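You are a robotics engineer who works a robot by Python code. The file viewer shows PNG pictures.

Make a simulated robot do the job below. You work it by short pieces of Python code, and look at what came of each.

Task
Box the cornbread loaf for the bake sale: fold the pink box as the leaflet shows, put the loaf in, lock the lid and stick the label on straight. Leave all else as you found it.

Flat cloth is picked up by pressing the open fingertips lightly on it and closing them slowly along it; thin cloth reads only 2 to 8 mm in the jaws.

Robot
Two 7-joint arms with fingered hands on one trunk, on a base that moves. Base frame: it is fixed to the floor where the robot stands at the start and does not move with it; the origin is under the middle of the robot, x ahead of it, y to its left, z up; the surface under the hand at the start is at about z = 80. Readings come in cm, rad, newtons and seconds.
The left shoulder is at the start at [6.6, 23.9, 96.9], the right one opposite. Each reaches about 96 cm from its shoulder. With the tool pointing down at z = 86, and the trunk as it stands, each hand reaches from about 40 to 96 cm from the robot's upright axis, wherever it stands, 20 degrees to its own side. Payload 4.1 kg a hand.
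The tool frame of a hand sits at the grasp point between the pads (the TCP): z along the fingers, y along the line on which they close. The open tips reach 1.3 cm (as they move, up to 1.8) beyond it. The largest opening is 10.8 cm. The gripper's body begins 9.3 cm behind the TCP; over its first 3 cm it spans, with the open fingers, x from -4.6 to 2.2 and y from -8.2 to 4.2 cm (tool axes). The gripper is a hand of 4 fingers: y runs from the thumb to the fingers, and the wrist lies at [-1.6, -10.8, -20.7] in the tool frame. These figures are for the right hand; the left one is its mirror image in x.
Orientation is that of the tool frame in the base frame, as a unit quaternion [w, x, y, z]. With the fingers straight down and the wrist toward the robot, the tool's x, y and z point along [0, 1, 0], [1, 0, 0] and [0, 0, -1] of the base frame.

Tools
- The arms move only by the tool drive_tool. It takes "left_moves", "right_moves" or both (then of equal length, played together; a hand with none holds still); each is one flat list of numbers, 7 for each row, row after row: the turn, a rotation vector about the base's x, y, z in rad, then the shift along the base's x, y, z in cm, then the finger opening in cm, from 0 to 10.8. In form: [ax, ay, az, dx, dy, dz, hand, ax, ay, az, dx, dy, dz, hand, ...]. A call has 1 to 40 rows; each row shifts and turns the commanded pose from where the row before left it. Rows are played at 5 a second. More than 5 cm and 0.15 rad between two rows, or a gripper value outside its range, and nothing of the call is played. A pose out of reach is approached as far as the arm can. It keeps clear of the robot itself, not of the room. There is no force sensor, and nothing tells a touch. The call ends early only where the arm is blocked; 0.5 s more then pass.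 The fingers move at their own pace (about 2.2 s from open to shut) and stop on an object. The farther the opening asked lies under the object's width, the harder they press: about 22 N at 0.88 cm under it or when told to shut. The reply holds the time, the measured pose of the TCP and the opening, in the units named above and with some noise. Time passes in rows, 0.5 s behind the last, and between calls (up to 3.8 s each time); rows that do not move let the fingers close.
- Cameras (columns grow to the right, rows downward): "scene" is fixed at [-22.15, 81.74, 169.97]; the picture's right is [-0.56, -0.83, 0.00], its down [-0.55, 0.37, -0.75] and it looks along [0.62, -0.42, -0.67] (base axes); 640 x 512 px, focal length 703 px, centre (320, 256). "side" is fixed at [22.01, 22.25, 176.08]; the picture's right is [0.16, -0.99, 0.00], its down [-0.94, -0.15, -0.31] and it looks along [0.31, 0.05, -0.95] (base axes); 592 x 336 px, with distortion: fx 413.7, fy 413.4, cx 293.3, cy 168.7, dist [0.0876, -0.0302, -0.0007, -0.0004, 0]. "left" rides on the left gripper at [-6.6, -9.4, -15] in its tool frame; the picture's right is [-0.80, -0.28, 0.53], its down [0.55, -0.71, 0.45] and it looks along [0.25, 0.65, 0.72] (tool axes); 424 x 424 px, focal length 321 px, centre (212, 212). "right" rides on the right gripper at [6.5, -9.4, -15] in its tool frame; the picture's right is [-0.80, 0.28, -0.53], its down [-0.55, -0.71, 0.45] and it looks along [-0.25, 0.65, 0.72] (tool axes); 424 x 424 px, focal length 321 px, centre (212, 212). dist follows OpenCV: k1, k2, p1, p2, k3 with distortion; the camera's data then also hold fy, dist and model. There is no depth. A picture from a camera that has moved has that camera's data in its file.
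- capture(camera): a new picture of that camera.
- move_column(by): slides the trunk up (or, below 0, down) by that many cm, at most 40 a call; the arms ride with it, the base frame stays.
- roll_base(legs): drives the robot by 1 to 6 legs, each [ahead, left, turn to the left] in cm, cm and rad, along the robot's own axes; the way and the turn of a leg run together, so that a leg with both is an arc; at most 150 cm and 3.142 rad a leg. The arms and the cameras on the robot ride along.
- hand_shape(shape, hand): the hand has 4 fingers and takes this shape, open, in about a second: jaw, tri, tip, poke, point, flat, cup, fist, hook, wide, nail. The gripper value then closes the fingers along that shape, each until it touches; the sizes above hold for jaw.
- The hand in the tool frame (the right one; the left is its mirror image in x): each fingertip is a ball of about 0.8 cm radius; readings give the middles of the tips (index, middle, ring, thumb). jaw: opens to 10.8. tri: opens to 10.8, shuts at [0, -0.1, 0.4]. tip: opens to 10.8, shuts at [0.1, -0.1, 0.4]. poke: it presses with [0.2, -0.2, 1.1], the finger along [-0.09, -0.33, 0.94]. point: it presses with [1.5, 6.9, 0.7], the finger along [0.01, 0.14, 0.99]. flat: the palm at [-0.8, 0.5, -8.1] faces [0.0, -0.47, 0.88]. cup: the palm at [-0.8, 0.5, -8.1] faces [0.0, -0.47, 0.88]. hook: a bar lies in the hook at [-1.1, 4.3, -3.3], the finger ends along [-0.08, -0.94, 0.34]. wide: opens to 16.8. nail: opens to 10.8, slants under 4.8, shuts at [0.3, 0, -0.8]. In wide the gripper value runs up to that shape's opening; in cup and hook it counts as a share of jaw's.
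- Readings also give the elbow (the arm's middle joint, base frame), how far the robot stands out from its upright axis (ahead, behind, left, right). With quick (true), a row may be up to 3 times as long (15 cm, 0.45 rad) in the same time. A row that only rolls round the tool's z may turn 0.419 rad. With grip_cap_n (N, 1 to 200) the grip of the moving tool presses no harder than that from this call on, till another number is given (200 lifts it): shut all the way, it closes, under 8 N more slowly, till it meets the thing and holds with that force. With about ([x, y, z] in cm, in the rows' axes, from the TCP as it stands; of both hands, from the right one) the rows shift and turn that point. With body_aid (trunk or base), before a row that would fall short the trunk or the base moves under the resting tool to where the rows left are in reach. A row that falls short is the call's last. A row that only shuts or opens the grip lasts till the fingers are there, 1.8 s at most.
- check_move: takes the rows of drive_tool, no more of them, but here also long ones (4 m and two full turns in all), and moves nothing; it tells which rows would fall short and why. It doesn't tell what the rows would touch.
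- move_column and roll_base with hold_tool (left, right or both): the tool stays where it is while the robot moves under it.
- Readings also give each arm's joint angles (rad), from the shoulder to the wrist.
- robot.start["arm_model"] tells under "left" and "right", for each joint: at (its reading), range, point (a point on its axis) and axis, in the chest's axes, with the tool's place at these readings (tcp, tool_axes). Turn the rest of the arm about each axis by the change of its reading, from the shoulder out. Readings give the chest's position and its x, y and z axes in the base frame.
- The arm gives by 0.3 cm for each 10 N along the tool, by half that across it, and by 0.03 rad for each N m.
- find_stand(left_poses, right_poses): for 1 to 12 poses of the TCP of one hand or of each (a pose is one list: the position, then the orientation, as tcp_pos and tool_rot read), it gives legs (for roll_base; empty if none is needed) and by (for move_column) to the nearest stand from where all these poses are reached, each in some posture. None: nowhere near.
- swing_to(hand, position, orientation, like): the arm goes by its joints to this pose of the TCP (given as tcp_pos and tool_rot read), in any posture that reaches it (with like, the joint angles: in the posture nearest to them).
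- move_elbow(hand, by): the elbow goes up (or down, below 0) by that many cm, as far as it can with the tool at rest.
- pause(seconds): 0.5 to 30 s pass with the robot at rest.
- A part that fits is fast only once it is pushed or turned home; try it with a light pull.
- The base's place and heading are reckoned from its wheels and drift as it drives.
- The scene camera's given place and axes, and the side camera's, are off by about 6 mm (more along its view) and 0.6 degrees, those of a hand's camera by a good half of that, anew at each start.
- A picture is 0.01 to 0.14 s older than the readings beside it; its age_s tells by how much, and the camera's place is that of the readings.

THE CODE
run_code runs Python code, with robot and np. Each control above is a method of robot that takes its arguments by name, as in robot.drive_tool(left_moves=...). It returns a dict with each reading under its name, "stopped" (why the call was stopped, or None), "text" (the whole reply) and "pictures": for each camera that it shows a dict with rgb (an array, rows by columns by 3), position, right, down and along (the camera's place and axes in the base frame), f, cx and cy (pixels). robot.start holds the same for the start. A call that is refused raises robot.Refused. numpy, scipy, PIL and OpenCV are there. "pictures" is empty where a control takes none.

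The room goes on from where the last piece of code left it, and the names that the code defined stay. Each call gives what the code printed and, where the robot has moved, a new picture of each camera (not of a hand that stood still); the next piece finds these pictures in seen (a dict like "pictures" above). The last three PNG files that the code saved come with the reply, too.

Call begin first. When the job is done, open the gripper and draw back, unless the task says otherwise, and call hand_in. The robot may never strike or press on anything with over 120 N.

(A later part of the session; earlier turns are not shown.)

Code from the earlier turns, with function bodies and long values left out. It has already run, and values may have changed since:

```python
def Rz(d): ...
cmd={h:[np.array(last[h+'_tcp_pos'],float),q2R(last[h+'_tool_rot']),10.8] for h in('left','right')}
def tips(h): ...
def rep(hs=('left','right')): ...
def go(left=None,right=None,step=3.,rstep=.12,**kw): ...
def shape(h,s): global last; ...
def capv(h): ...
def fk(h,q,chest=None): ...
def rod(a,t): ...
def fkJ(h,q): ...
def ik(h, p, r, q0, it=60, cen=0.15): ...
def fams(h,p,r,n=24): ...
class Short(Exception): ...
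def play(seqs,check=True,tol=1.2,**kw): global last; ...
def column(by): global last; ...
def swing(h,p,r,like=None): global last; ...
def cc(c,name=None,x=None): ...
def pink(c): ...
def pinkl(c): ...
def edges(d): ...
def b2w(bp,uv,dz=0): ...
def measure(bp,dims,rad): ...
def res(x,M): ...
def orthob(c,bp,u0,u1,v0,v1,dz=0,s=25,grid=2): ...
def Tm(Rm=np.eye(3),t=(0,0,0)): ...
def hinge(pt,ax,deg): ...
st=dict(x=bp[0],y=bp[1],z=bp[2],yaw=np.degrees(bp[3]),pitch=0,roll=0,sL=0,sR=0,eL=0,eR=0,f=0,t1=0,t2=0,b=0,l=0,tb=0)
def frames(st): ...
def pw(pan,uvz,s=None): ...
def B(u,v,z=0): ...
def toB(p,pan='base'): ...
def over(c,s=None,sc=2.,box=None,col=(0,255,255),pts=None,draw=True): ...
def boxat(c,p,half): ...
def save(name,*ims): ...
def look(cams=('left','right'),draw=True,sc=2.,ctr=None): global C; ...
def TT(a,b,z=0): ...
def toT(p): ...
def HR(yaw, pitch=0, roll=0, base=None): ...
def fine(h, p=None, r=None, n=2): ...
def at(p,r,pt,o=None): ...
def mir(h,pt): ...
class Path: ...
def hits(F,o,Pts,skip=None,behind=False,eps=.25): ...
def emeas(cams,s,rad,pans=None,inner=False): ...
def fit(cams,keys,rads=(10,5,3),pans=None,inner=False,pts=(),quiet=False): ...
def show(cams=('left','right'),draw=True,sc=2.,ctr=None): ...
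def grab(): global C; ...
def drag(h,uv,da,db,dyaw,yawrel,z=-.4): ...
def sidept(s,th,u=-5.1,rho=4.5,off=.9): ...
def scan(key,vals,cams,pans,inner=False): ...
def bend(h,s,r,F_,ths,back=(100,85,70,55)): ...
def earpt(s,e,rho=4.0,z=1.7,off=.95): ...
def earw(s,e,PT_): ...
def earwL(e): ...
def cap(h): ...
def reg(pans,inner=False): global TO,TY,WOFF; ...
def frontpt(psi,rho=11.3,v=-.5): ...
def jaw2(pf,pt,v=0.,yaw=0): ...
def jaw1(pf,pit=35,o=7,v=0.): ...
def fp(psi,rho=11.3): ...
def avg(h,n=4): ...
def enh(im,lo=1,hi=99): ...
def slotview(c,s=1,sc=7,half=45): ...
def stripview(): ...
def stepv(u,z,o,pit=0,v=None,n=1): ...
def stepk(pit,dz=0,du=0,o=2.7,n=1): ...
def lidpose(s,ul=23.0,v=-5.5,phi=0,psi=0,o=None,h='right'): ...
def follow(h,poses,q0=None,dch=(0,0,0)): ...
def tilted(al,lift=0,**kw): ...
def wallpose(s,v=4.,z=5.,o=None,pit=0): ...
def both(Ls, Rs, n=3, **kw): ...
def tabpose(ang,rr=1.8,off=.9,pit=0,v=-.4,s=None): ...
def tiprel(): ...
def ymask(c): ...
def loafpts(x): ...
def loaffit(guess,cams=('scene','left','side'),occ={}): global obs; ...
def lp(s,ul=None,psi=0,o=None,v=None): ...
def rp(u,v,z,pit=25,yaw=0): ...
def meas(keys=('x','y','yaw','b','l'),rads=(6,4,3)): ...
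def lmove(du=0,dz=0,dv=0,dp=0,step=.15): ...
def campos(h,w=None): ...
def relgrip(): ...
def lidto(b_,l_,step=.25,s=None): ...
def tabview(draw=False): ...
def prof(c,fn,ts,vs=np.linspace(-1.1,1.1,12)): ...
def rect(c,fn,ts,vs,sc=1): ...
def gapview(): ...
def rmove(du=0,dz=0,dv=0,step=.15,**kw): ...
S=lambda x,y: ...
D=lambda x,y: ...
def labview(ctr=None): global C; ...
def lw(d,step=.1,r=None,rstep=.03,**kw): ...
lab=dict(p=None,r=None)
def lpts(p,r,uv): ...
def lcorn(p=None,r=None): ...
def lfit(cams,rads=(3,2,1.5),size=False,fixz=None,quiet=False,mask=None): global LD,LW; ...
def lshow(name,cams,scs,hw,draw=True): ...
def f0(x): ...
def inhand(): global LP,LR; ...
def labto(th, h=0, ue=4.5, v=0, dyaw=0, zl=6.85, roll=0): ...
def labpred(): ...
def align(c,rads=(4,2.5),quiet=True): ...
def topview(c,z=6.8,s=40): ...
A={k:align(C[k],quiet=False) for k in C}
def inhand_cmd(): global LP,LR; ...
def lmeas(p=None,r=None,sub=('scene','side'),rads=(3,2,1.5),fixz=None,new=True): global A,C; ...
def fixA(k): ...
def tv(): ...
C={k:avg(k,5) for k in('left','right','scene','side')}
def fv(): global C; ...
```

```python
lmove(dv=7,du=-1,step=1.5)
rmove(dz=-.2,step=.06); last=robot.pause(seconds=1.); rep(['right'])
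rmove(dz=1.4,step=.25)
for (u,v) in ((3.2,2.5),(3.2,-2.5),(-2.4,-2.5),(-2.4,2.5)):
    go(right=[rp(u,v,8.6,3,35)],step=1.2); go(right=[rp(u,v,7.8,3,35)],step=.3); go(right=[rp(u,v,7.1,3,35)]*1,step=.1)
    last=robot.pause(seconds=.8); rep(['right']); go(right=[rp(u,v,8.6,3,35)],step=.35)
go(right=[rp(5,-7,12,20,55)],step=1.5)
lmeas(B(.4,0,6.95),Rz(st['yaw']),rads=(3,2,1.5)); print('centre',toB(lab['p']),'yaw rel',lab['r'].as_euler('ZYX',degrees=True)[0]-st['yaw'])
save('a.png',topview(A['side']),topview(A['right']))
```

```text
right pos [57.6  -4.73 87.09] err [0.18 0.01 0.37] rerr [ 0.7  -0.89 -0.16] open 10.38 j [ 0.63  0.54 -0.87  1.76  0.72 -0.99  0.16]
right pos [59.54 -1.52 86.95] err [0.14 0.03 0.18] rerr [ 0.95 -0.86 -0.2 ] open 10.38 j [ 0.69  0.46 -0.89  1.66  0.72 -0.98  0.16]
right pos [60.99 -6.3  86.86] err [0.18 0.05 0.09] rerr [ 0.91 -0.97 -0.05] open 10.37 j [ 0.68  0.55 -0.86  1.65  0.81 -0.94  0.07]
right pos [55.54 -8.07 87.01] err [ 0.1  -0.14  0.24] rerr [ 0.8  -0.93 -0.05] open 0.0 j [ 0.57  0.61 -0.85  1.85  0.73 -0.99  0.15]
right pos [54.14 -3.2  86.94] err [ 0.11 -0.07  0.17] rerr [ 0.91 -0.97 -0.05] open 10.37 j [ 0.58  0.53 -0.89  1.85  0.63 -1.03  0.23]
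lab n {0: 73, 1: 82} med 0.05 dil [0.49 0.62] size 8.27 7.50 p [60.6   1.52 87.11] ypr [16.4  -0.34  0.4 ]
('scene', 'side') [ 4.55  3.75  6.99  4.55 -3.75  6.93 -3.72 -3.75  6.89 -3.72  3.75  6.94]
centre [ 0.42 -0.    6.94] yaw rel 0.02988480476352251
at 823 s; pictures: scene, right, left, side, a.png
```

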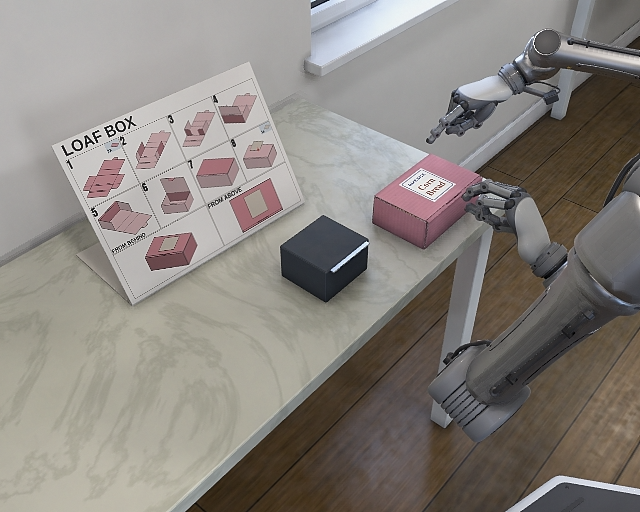

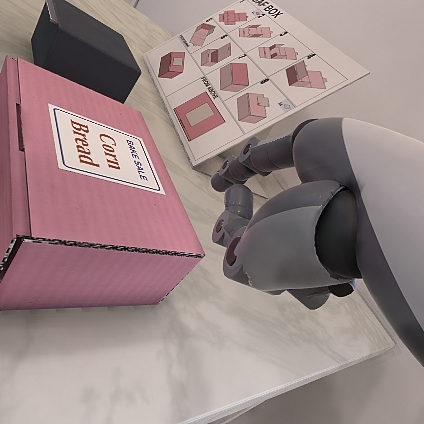

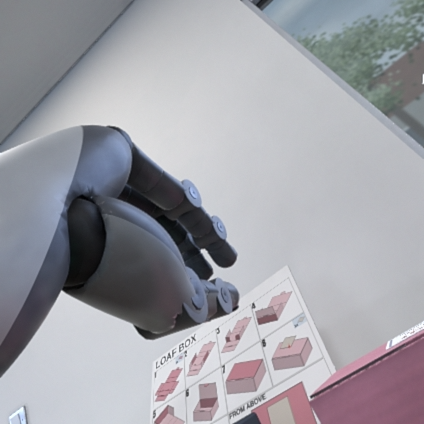

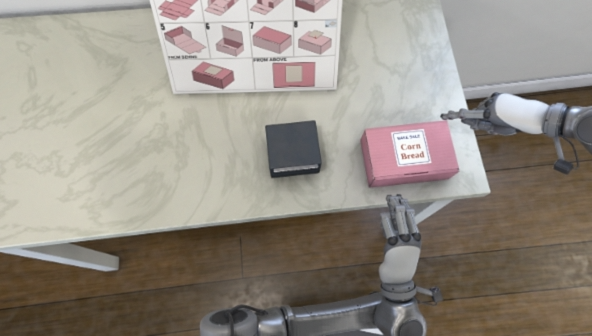

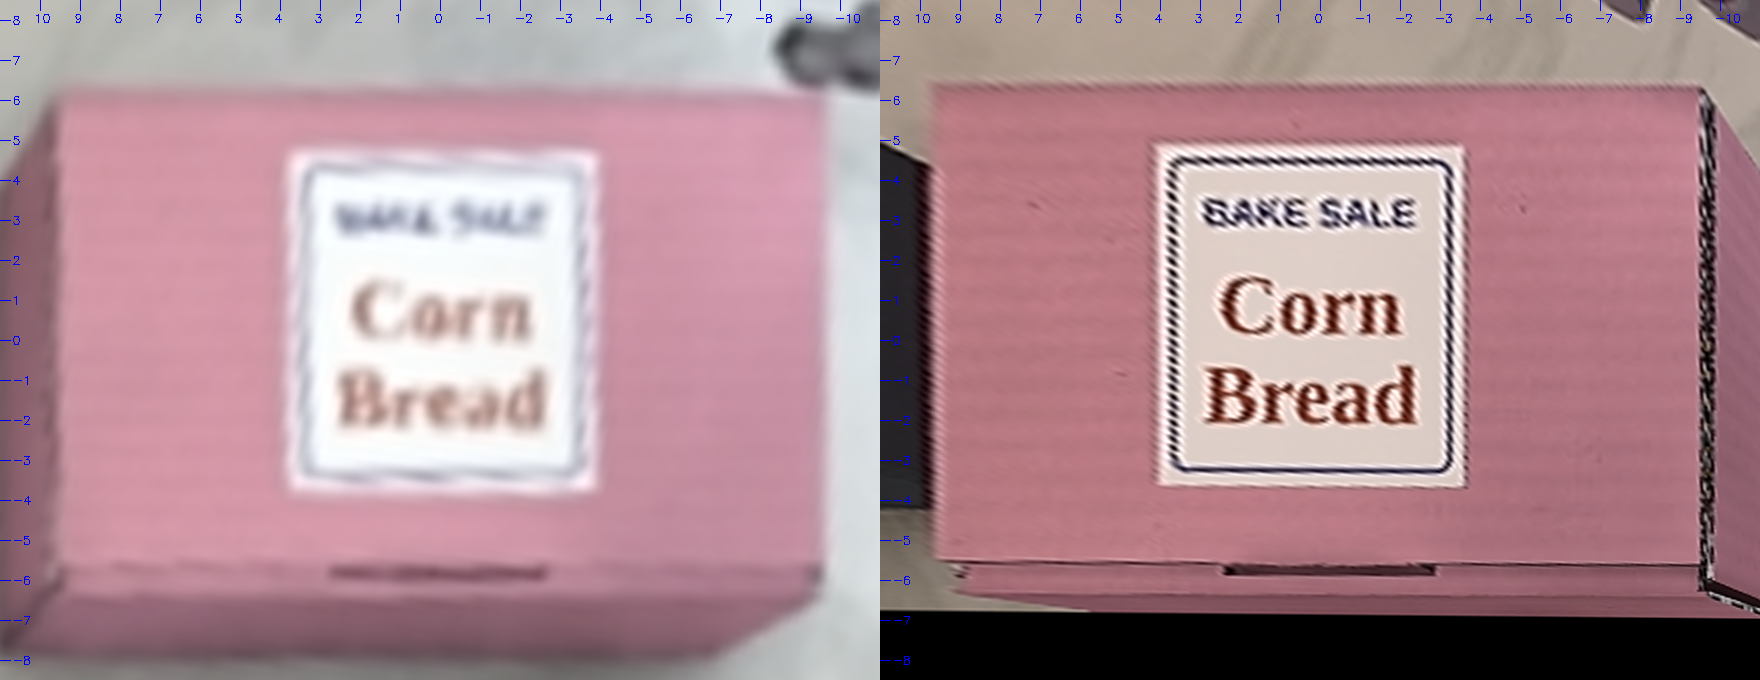

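```python
lmove(dv=-6,step=1.5)
go(right=[rp(5.9,0.1,10,20,55)],step=1.5); go(right=[rp(5.9,0.1,8.2,20,55)],step=.4); go(right=[rp(5.8,0.1,7.6,20,55)],step=.08); print(toB(tips('right')[0]))
AC=dict(A)
go(right=[rp(4.87,0.1,7.6,20,55)],step=.07); rep(['right']); print(toB(tips('right')[0])); fv()
lfit([fixA('scene'),fixA('side')],rads=(3,2,1.5)); print('centre',toB(lab['p']))
```

```text
[6.01 0.07 7.43]
right pos [64.57 -3.85 85.04] err [ 0.41 -0.18 -0.25] rerr [ 0.4  -0.32 -0.48] open 10.4 j [ 0.76  0.51 -0.8   1.33  1.54 -0.74 -0.82]
[ 5.27 -0.27  7.29]
lab n {0: 87, 1: 90} med 0.13 dil [-0.03 -0.75] size 8.27 7.50 p [59.91  1.91 87.86] ypr [17.34 -1.6   2.41]
centre [-0.14  0.56  7.69]
at 832 s; pictures: scene, right, left, side, a.png, b.png
```

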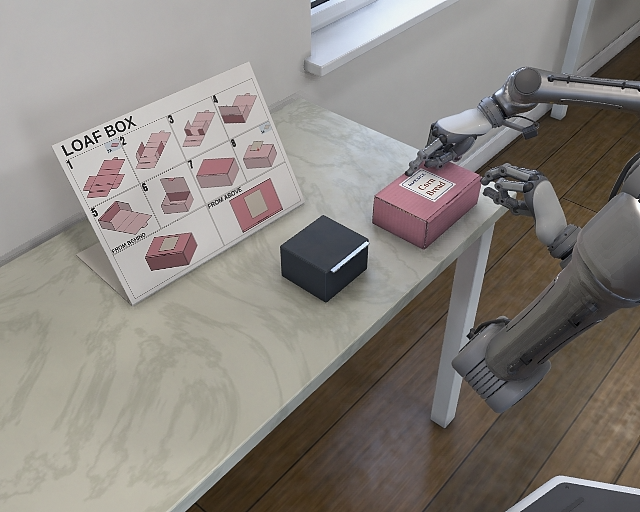

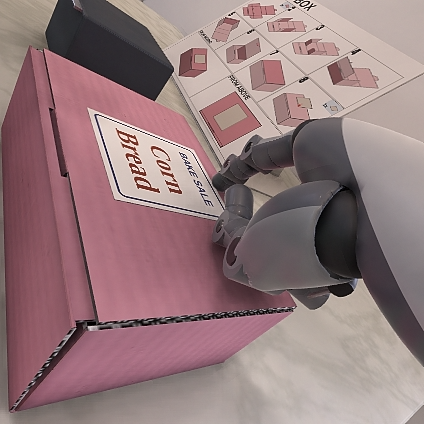

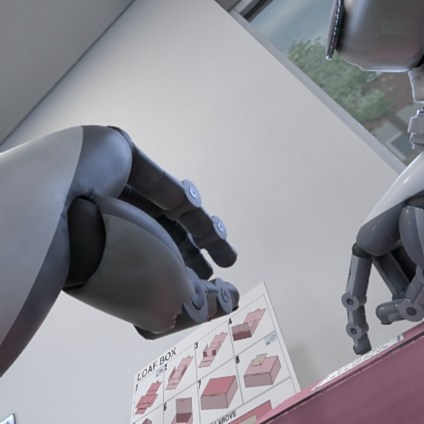

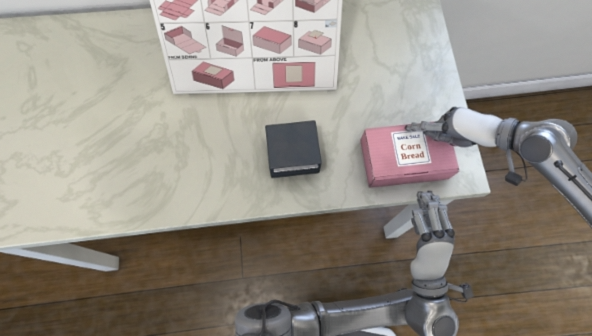

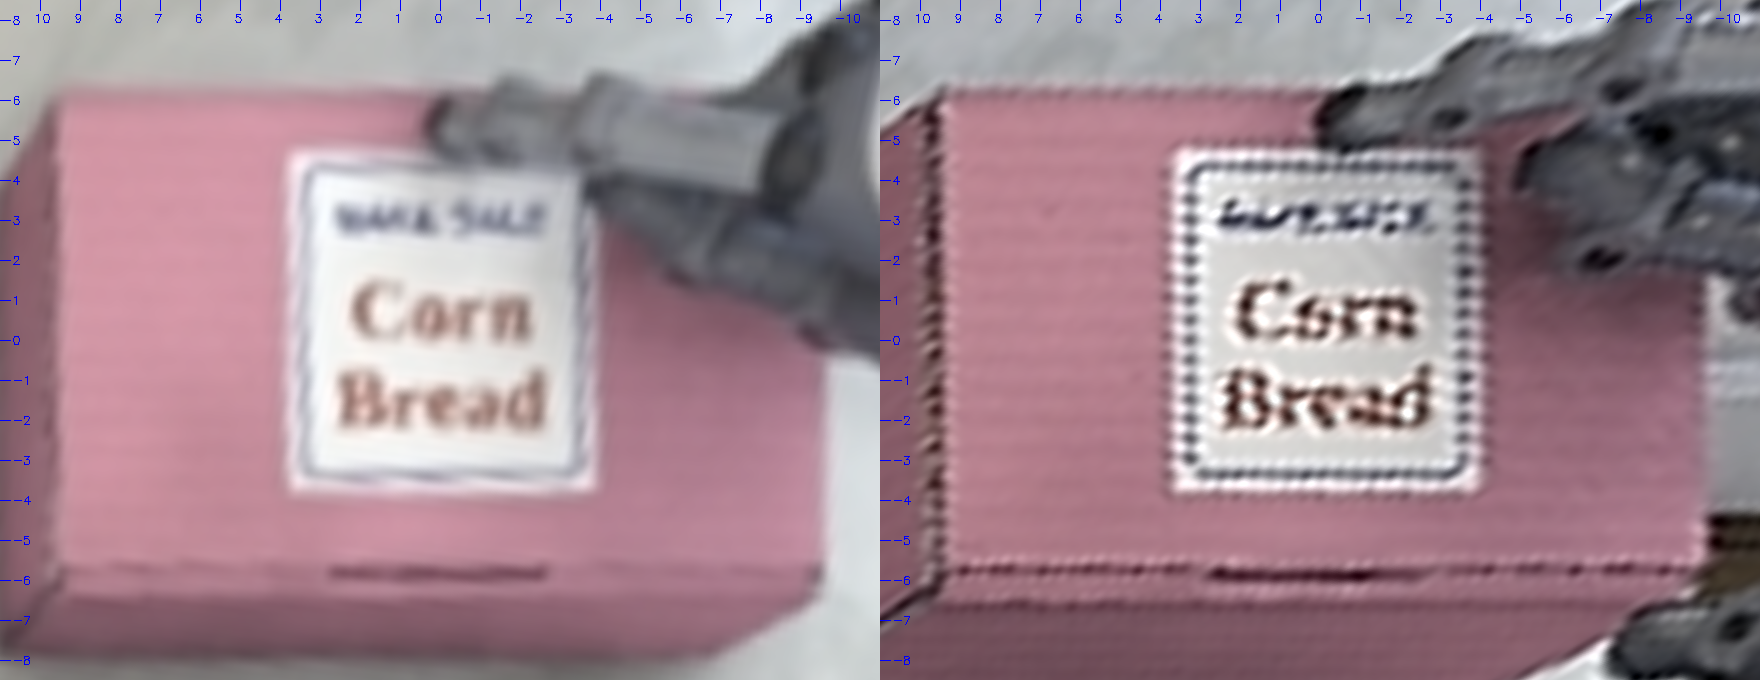

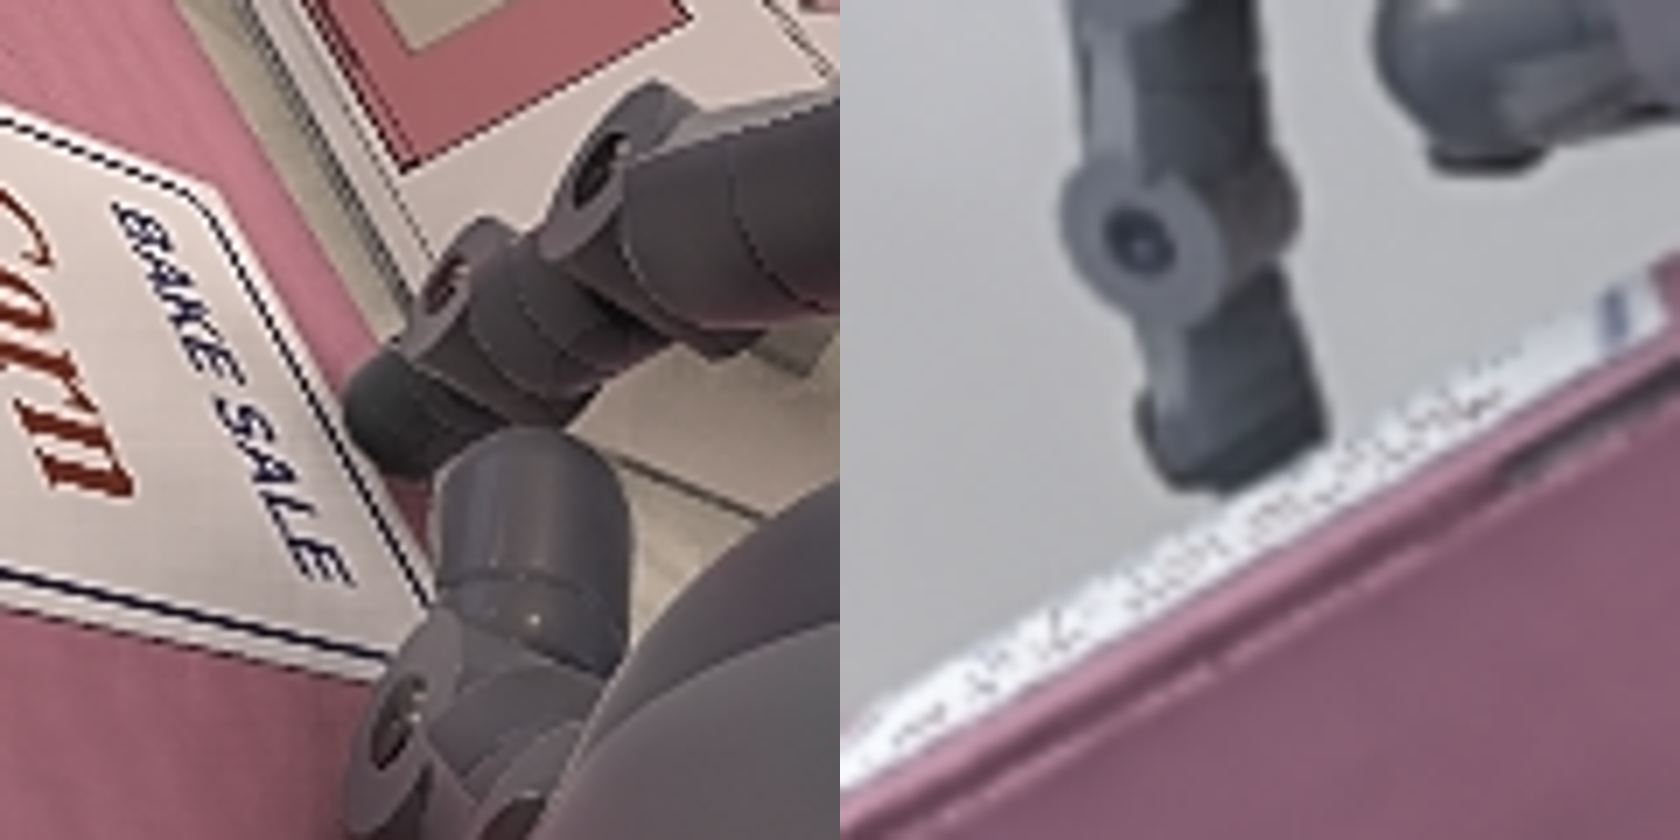

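```python
rmove(du=-.45,dz=.08,step=.06); rep(['right']); print(toB(tips('right')[0])); fv()
```

```text
right pos [64.18 -3.79 85.23] err [ 0.45  0.   -0.14] rerr [ 0.77 -0.16 -0.43] open 0.0 j [ 0.75  0.52 -0.81  1.35  1.53 -0.74 -0.81]
[ 4.81 -0.12  7.37]
at 834 s; pictures: scene, right, side, a.png, b.png
```

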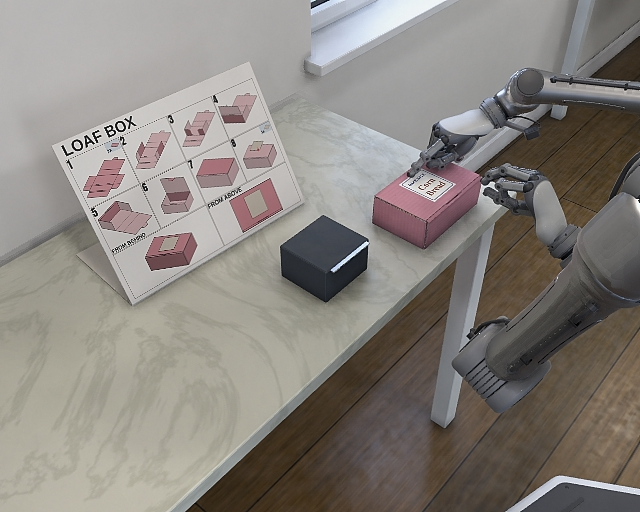

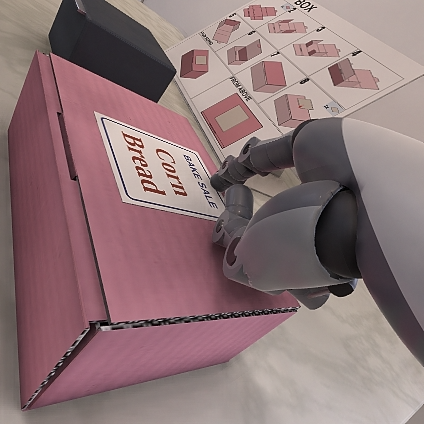

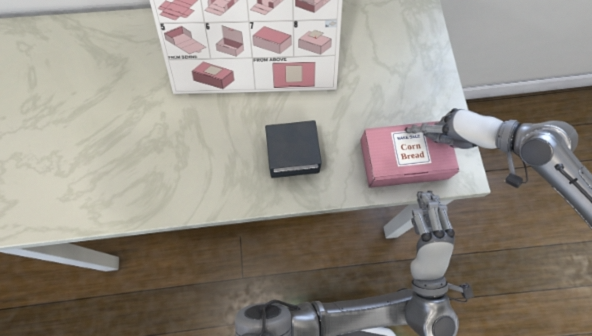

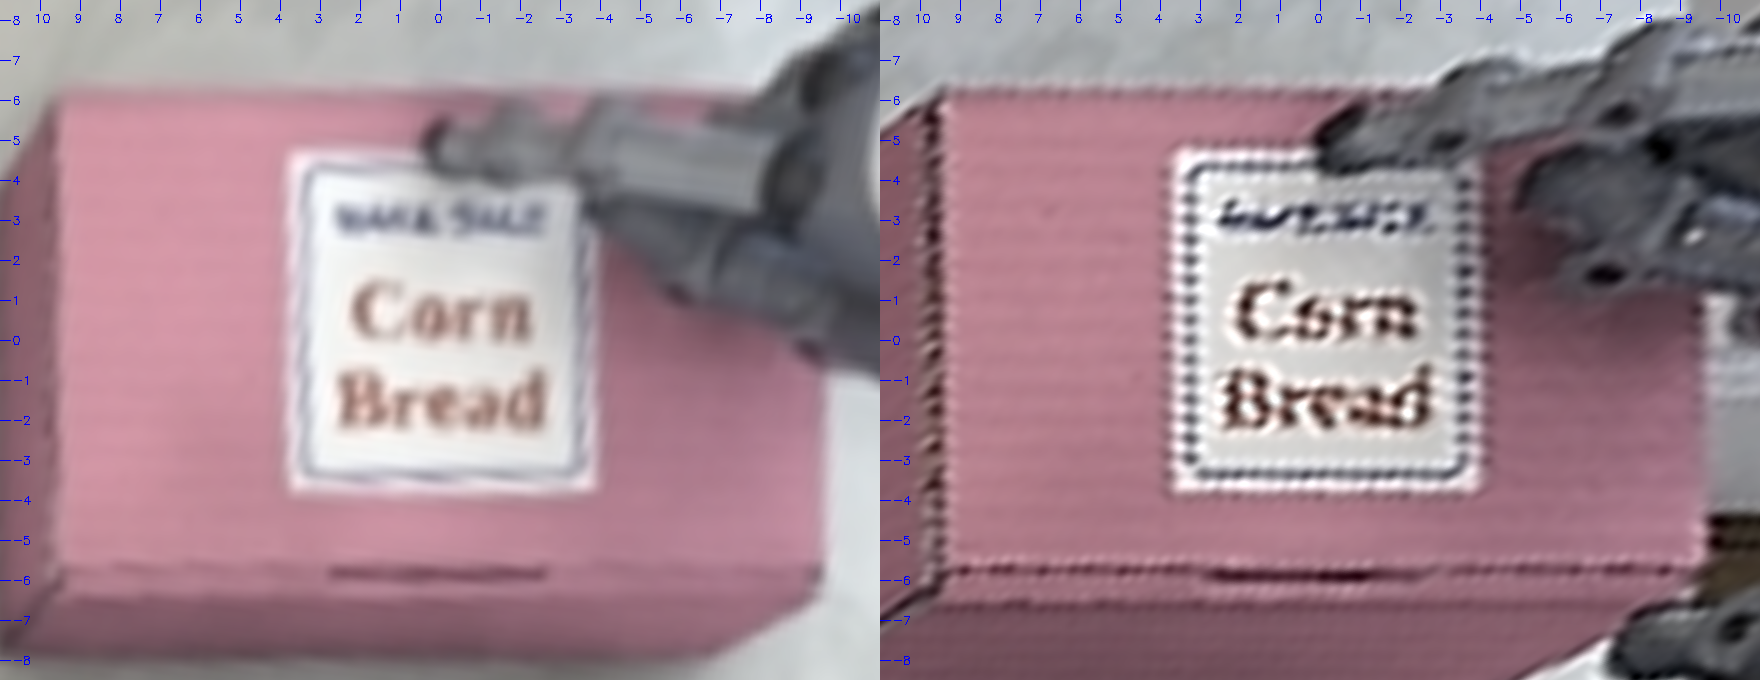

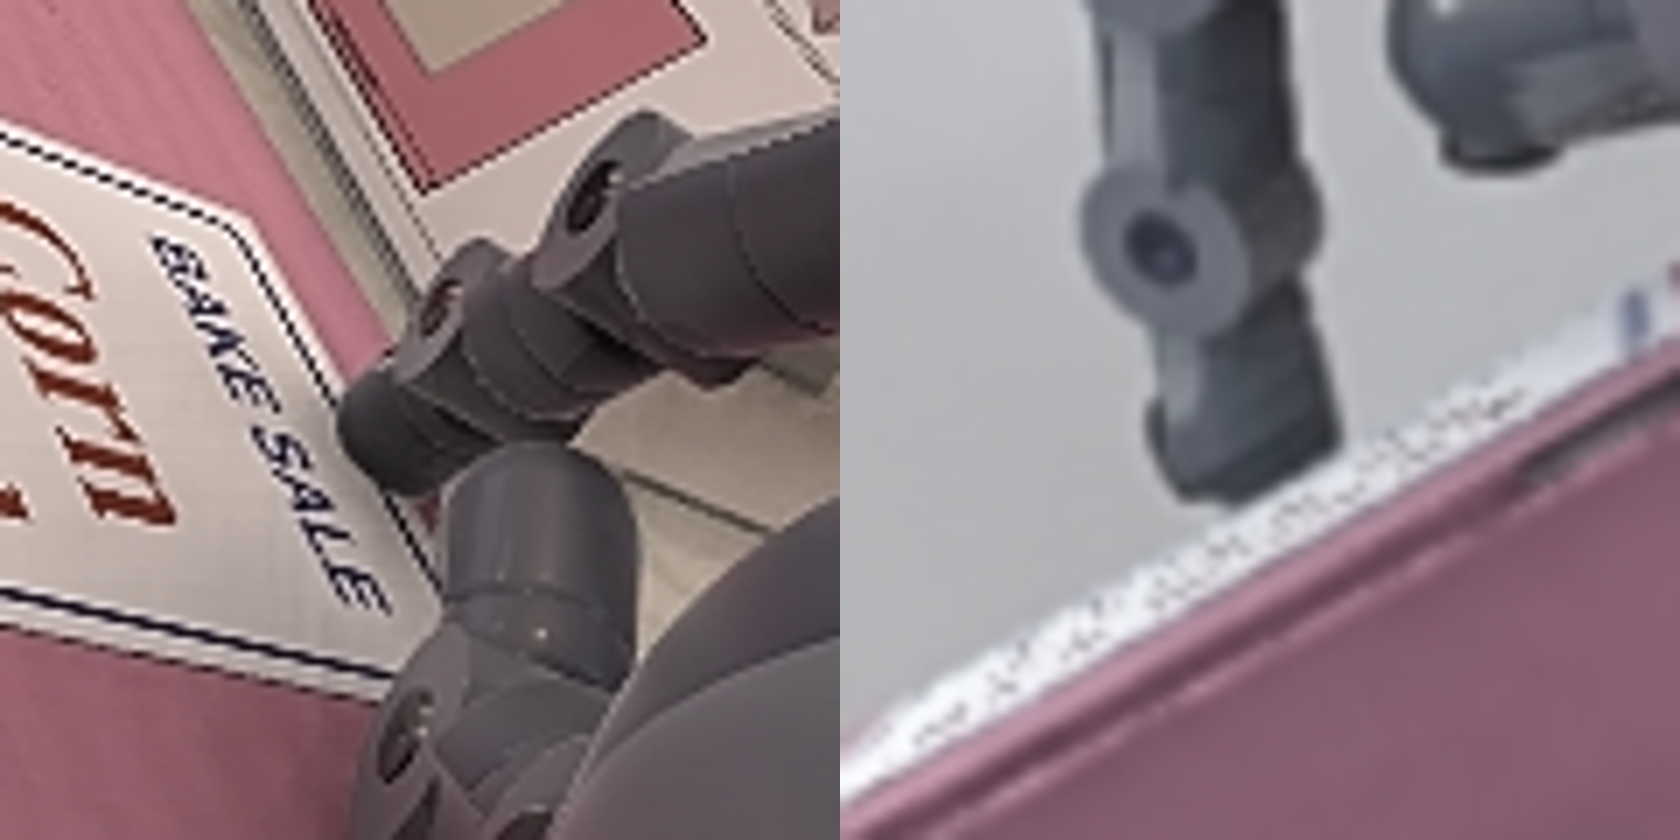

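```python
rmove(dz=1.5,du=.2,step=.3)
go(right=[rp(3,-10,14,20,45)],step=1.5)
cr_a=avg('right',4)
go(left=[(np.array([42,20,102.]),HR(0,50,base=10),.8)],right=[(np.array([46,-26,101.]),HR(20,25,base=10),10.8)],step=2.5,rstep=.1)
shape('left','jaw'); shape('right','jaw')
go(left=[(cmd['left'][0],cmd['left'][1],10.8)],right=[(cmd['right'][0],cmd['right'][1],10.8)],grip_cap_n=200)
last=robot.pause(seconds=5); rep()
st0=dict(st); meas(('x','y','yaw'),rads=(4,3,2))
lmeas(B(.4,0,6.95),Rz(st['yaw']),rads=(3,2,1.5)); print('centre',toB(lab['p']),'yaw rel',lab['r'].as_euler('ZYX',degrees=True)[0]-st['yaw'])
save('a.png',over(cr_a,sc=2,draw=False),over(C['right'],sc=2,draw=False))
save('b.png',over(C['scene'],sc=6,box=boxat(C['scene'],B(0,0,3),70),draw=False),topview(A['side']))
s0=robot.start['pictures']
save('c.png',s0['scene']['rgb'],C['scene']['rgb'],np.abs(s0['scene']['rgb'].astype(int)-C['scene']['rgb']).clip(0,85).astype(np.uint8)*3)
```

```text
left pos [ 41.78  20.03 102.14] err [-0.22  0.03  0.14] rerr [ 0.36 -0.19  0.01] open 10.57 j [ 0.15  0.78 -1.11  2.33 -1.06 -1.47  1.49]
right pos [ 46.25 -26.13 100.89] err [ 0.25 -0.13 -0.11] rerr [ 0.01 -0.18 -0.29] open 10.28 j [-0.04  0.92 -0.29  2.41  0.54 -0.82  0.39]
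fit n 445 med 0.32 {'x': 60.05, 'y': 1.41, 'yaw': 16.18} table [10.42 18.41]
lab n {0: 54, 1: 84} med 0.11 dil [-0.36  0.5 ] size 8.27 7.50 p [60.37  1.59 87.35] ypr [15.26  0.57 -1.89]
('scene', 'side') [ 4.55  3.77  7.01  4.43 -3.73  7.26 -3.84 -3.6   7.34 -3.72  3.9   7.1 ]
centre [0.35 0.08 7.18] yaw rel -0.9154478480607207
at 848 s; pictures: scene, right, left, side, a.png, b.png, c.png
```

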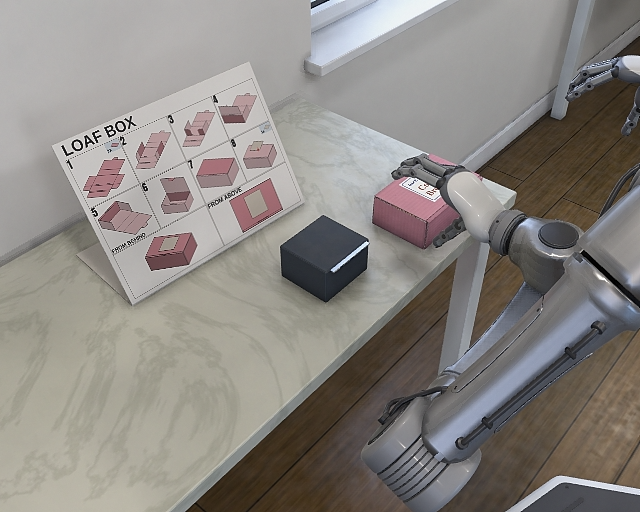

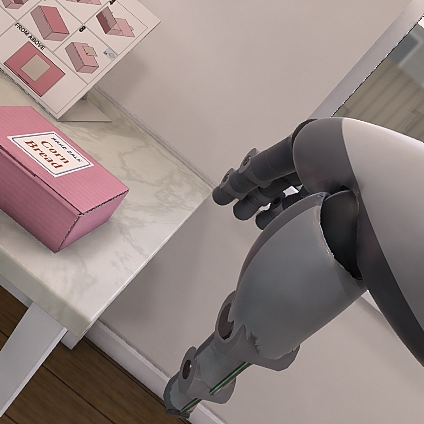

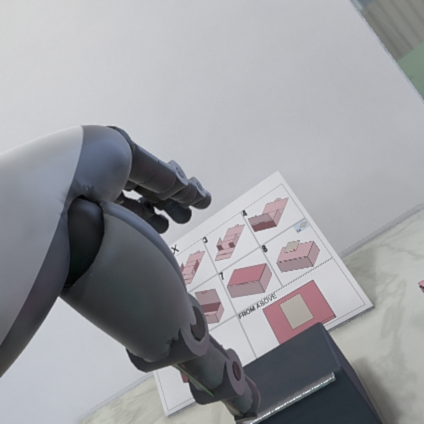

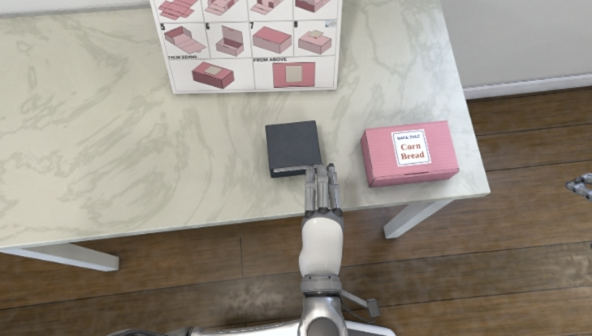

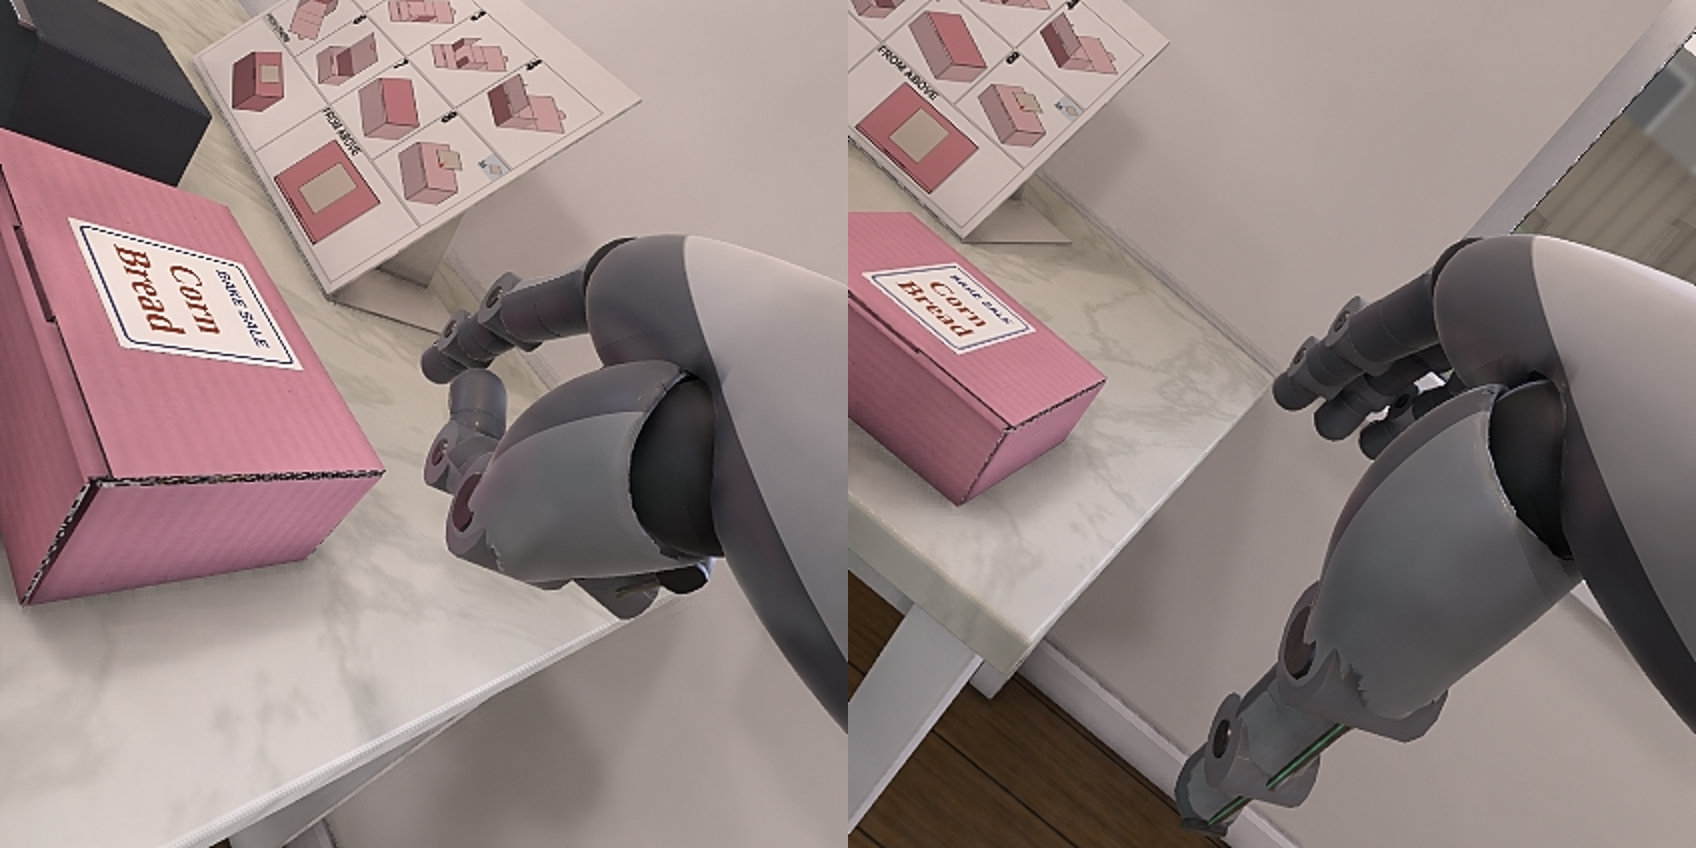

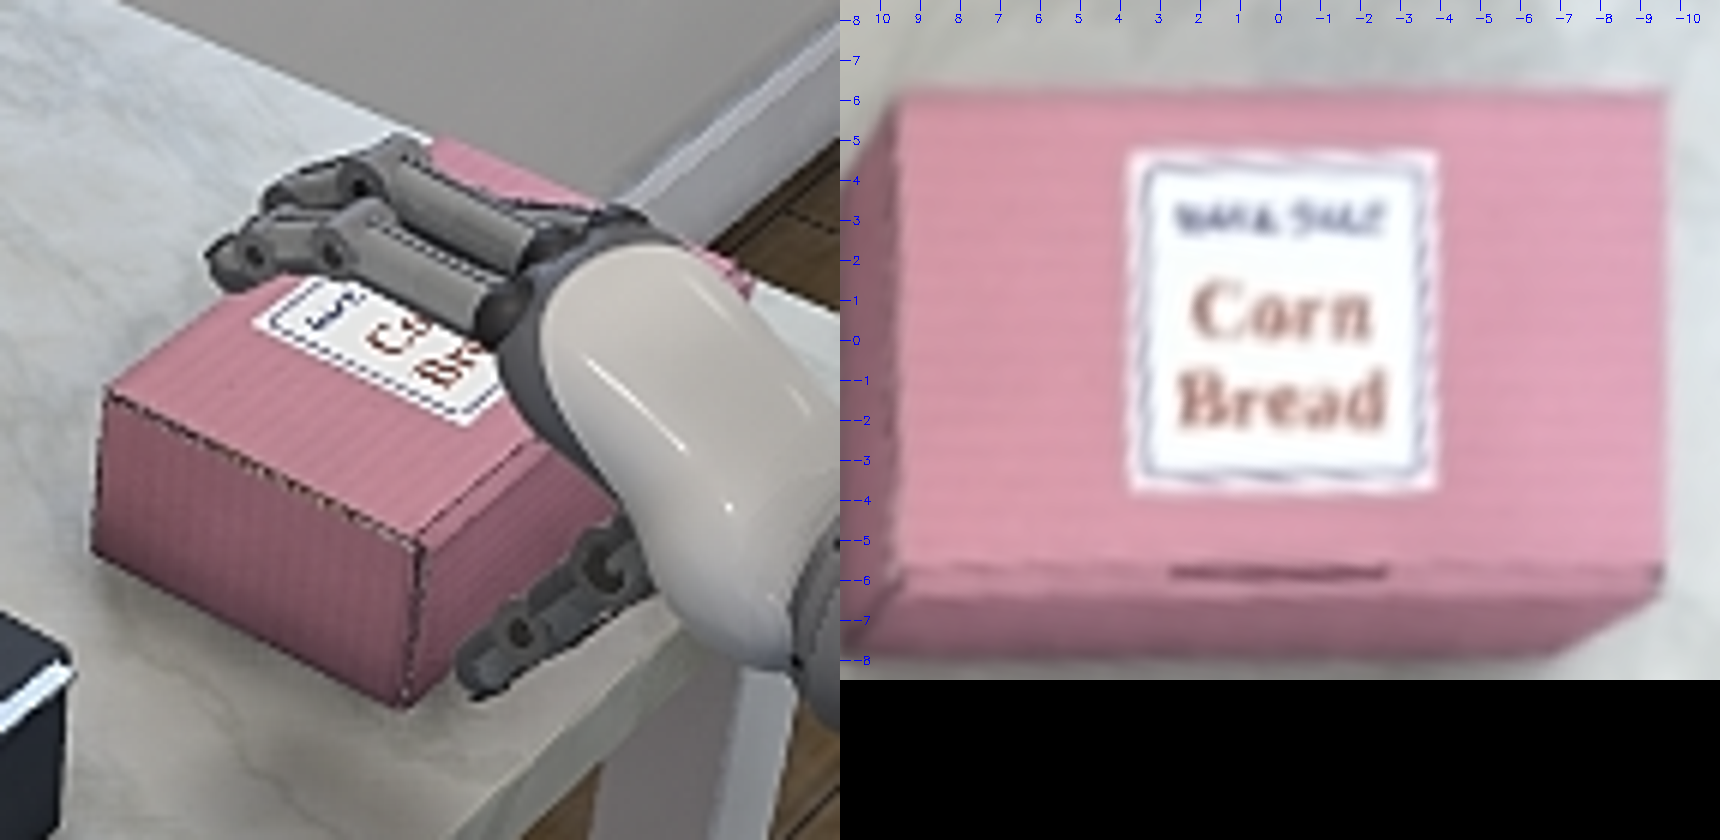

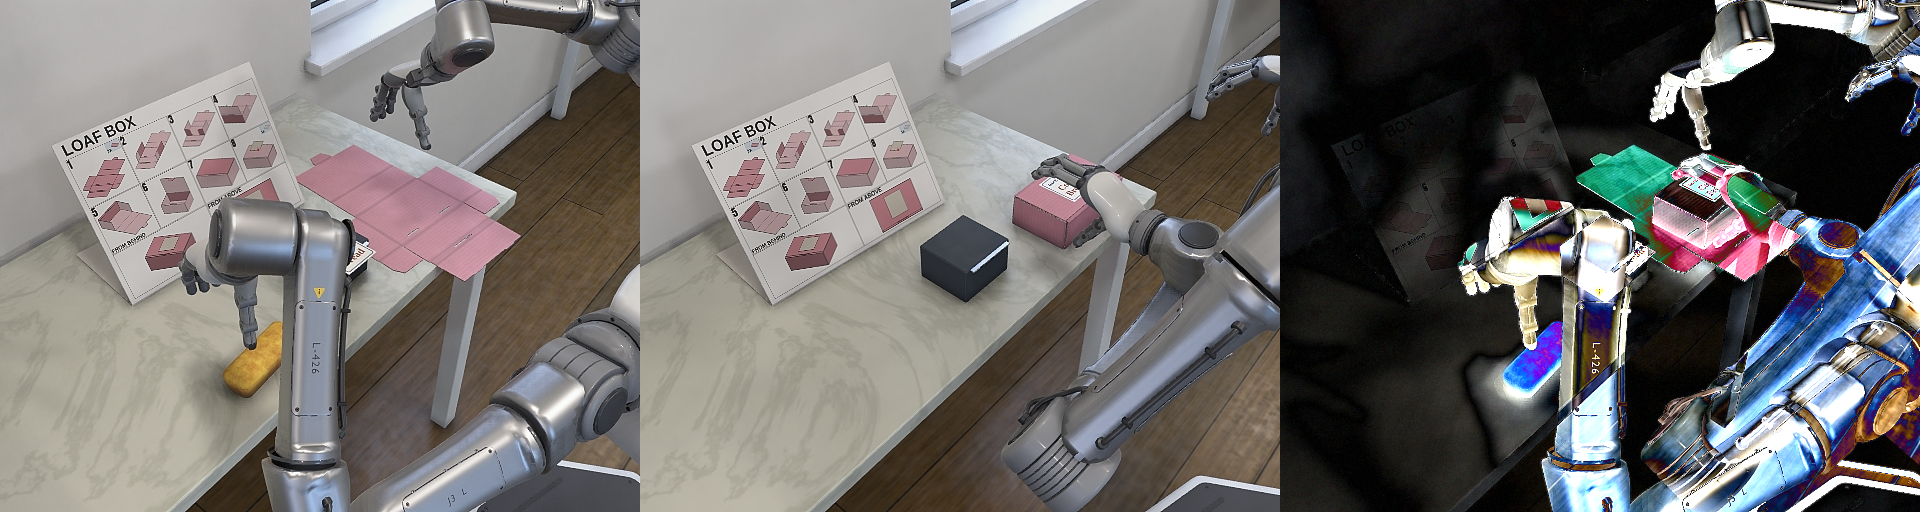

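Request:
hand_in()

```text
Handed in.
```

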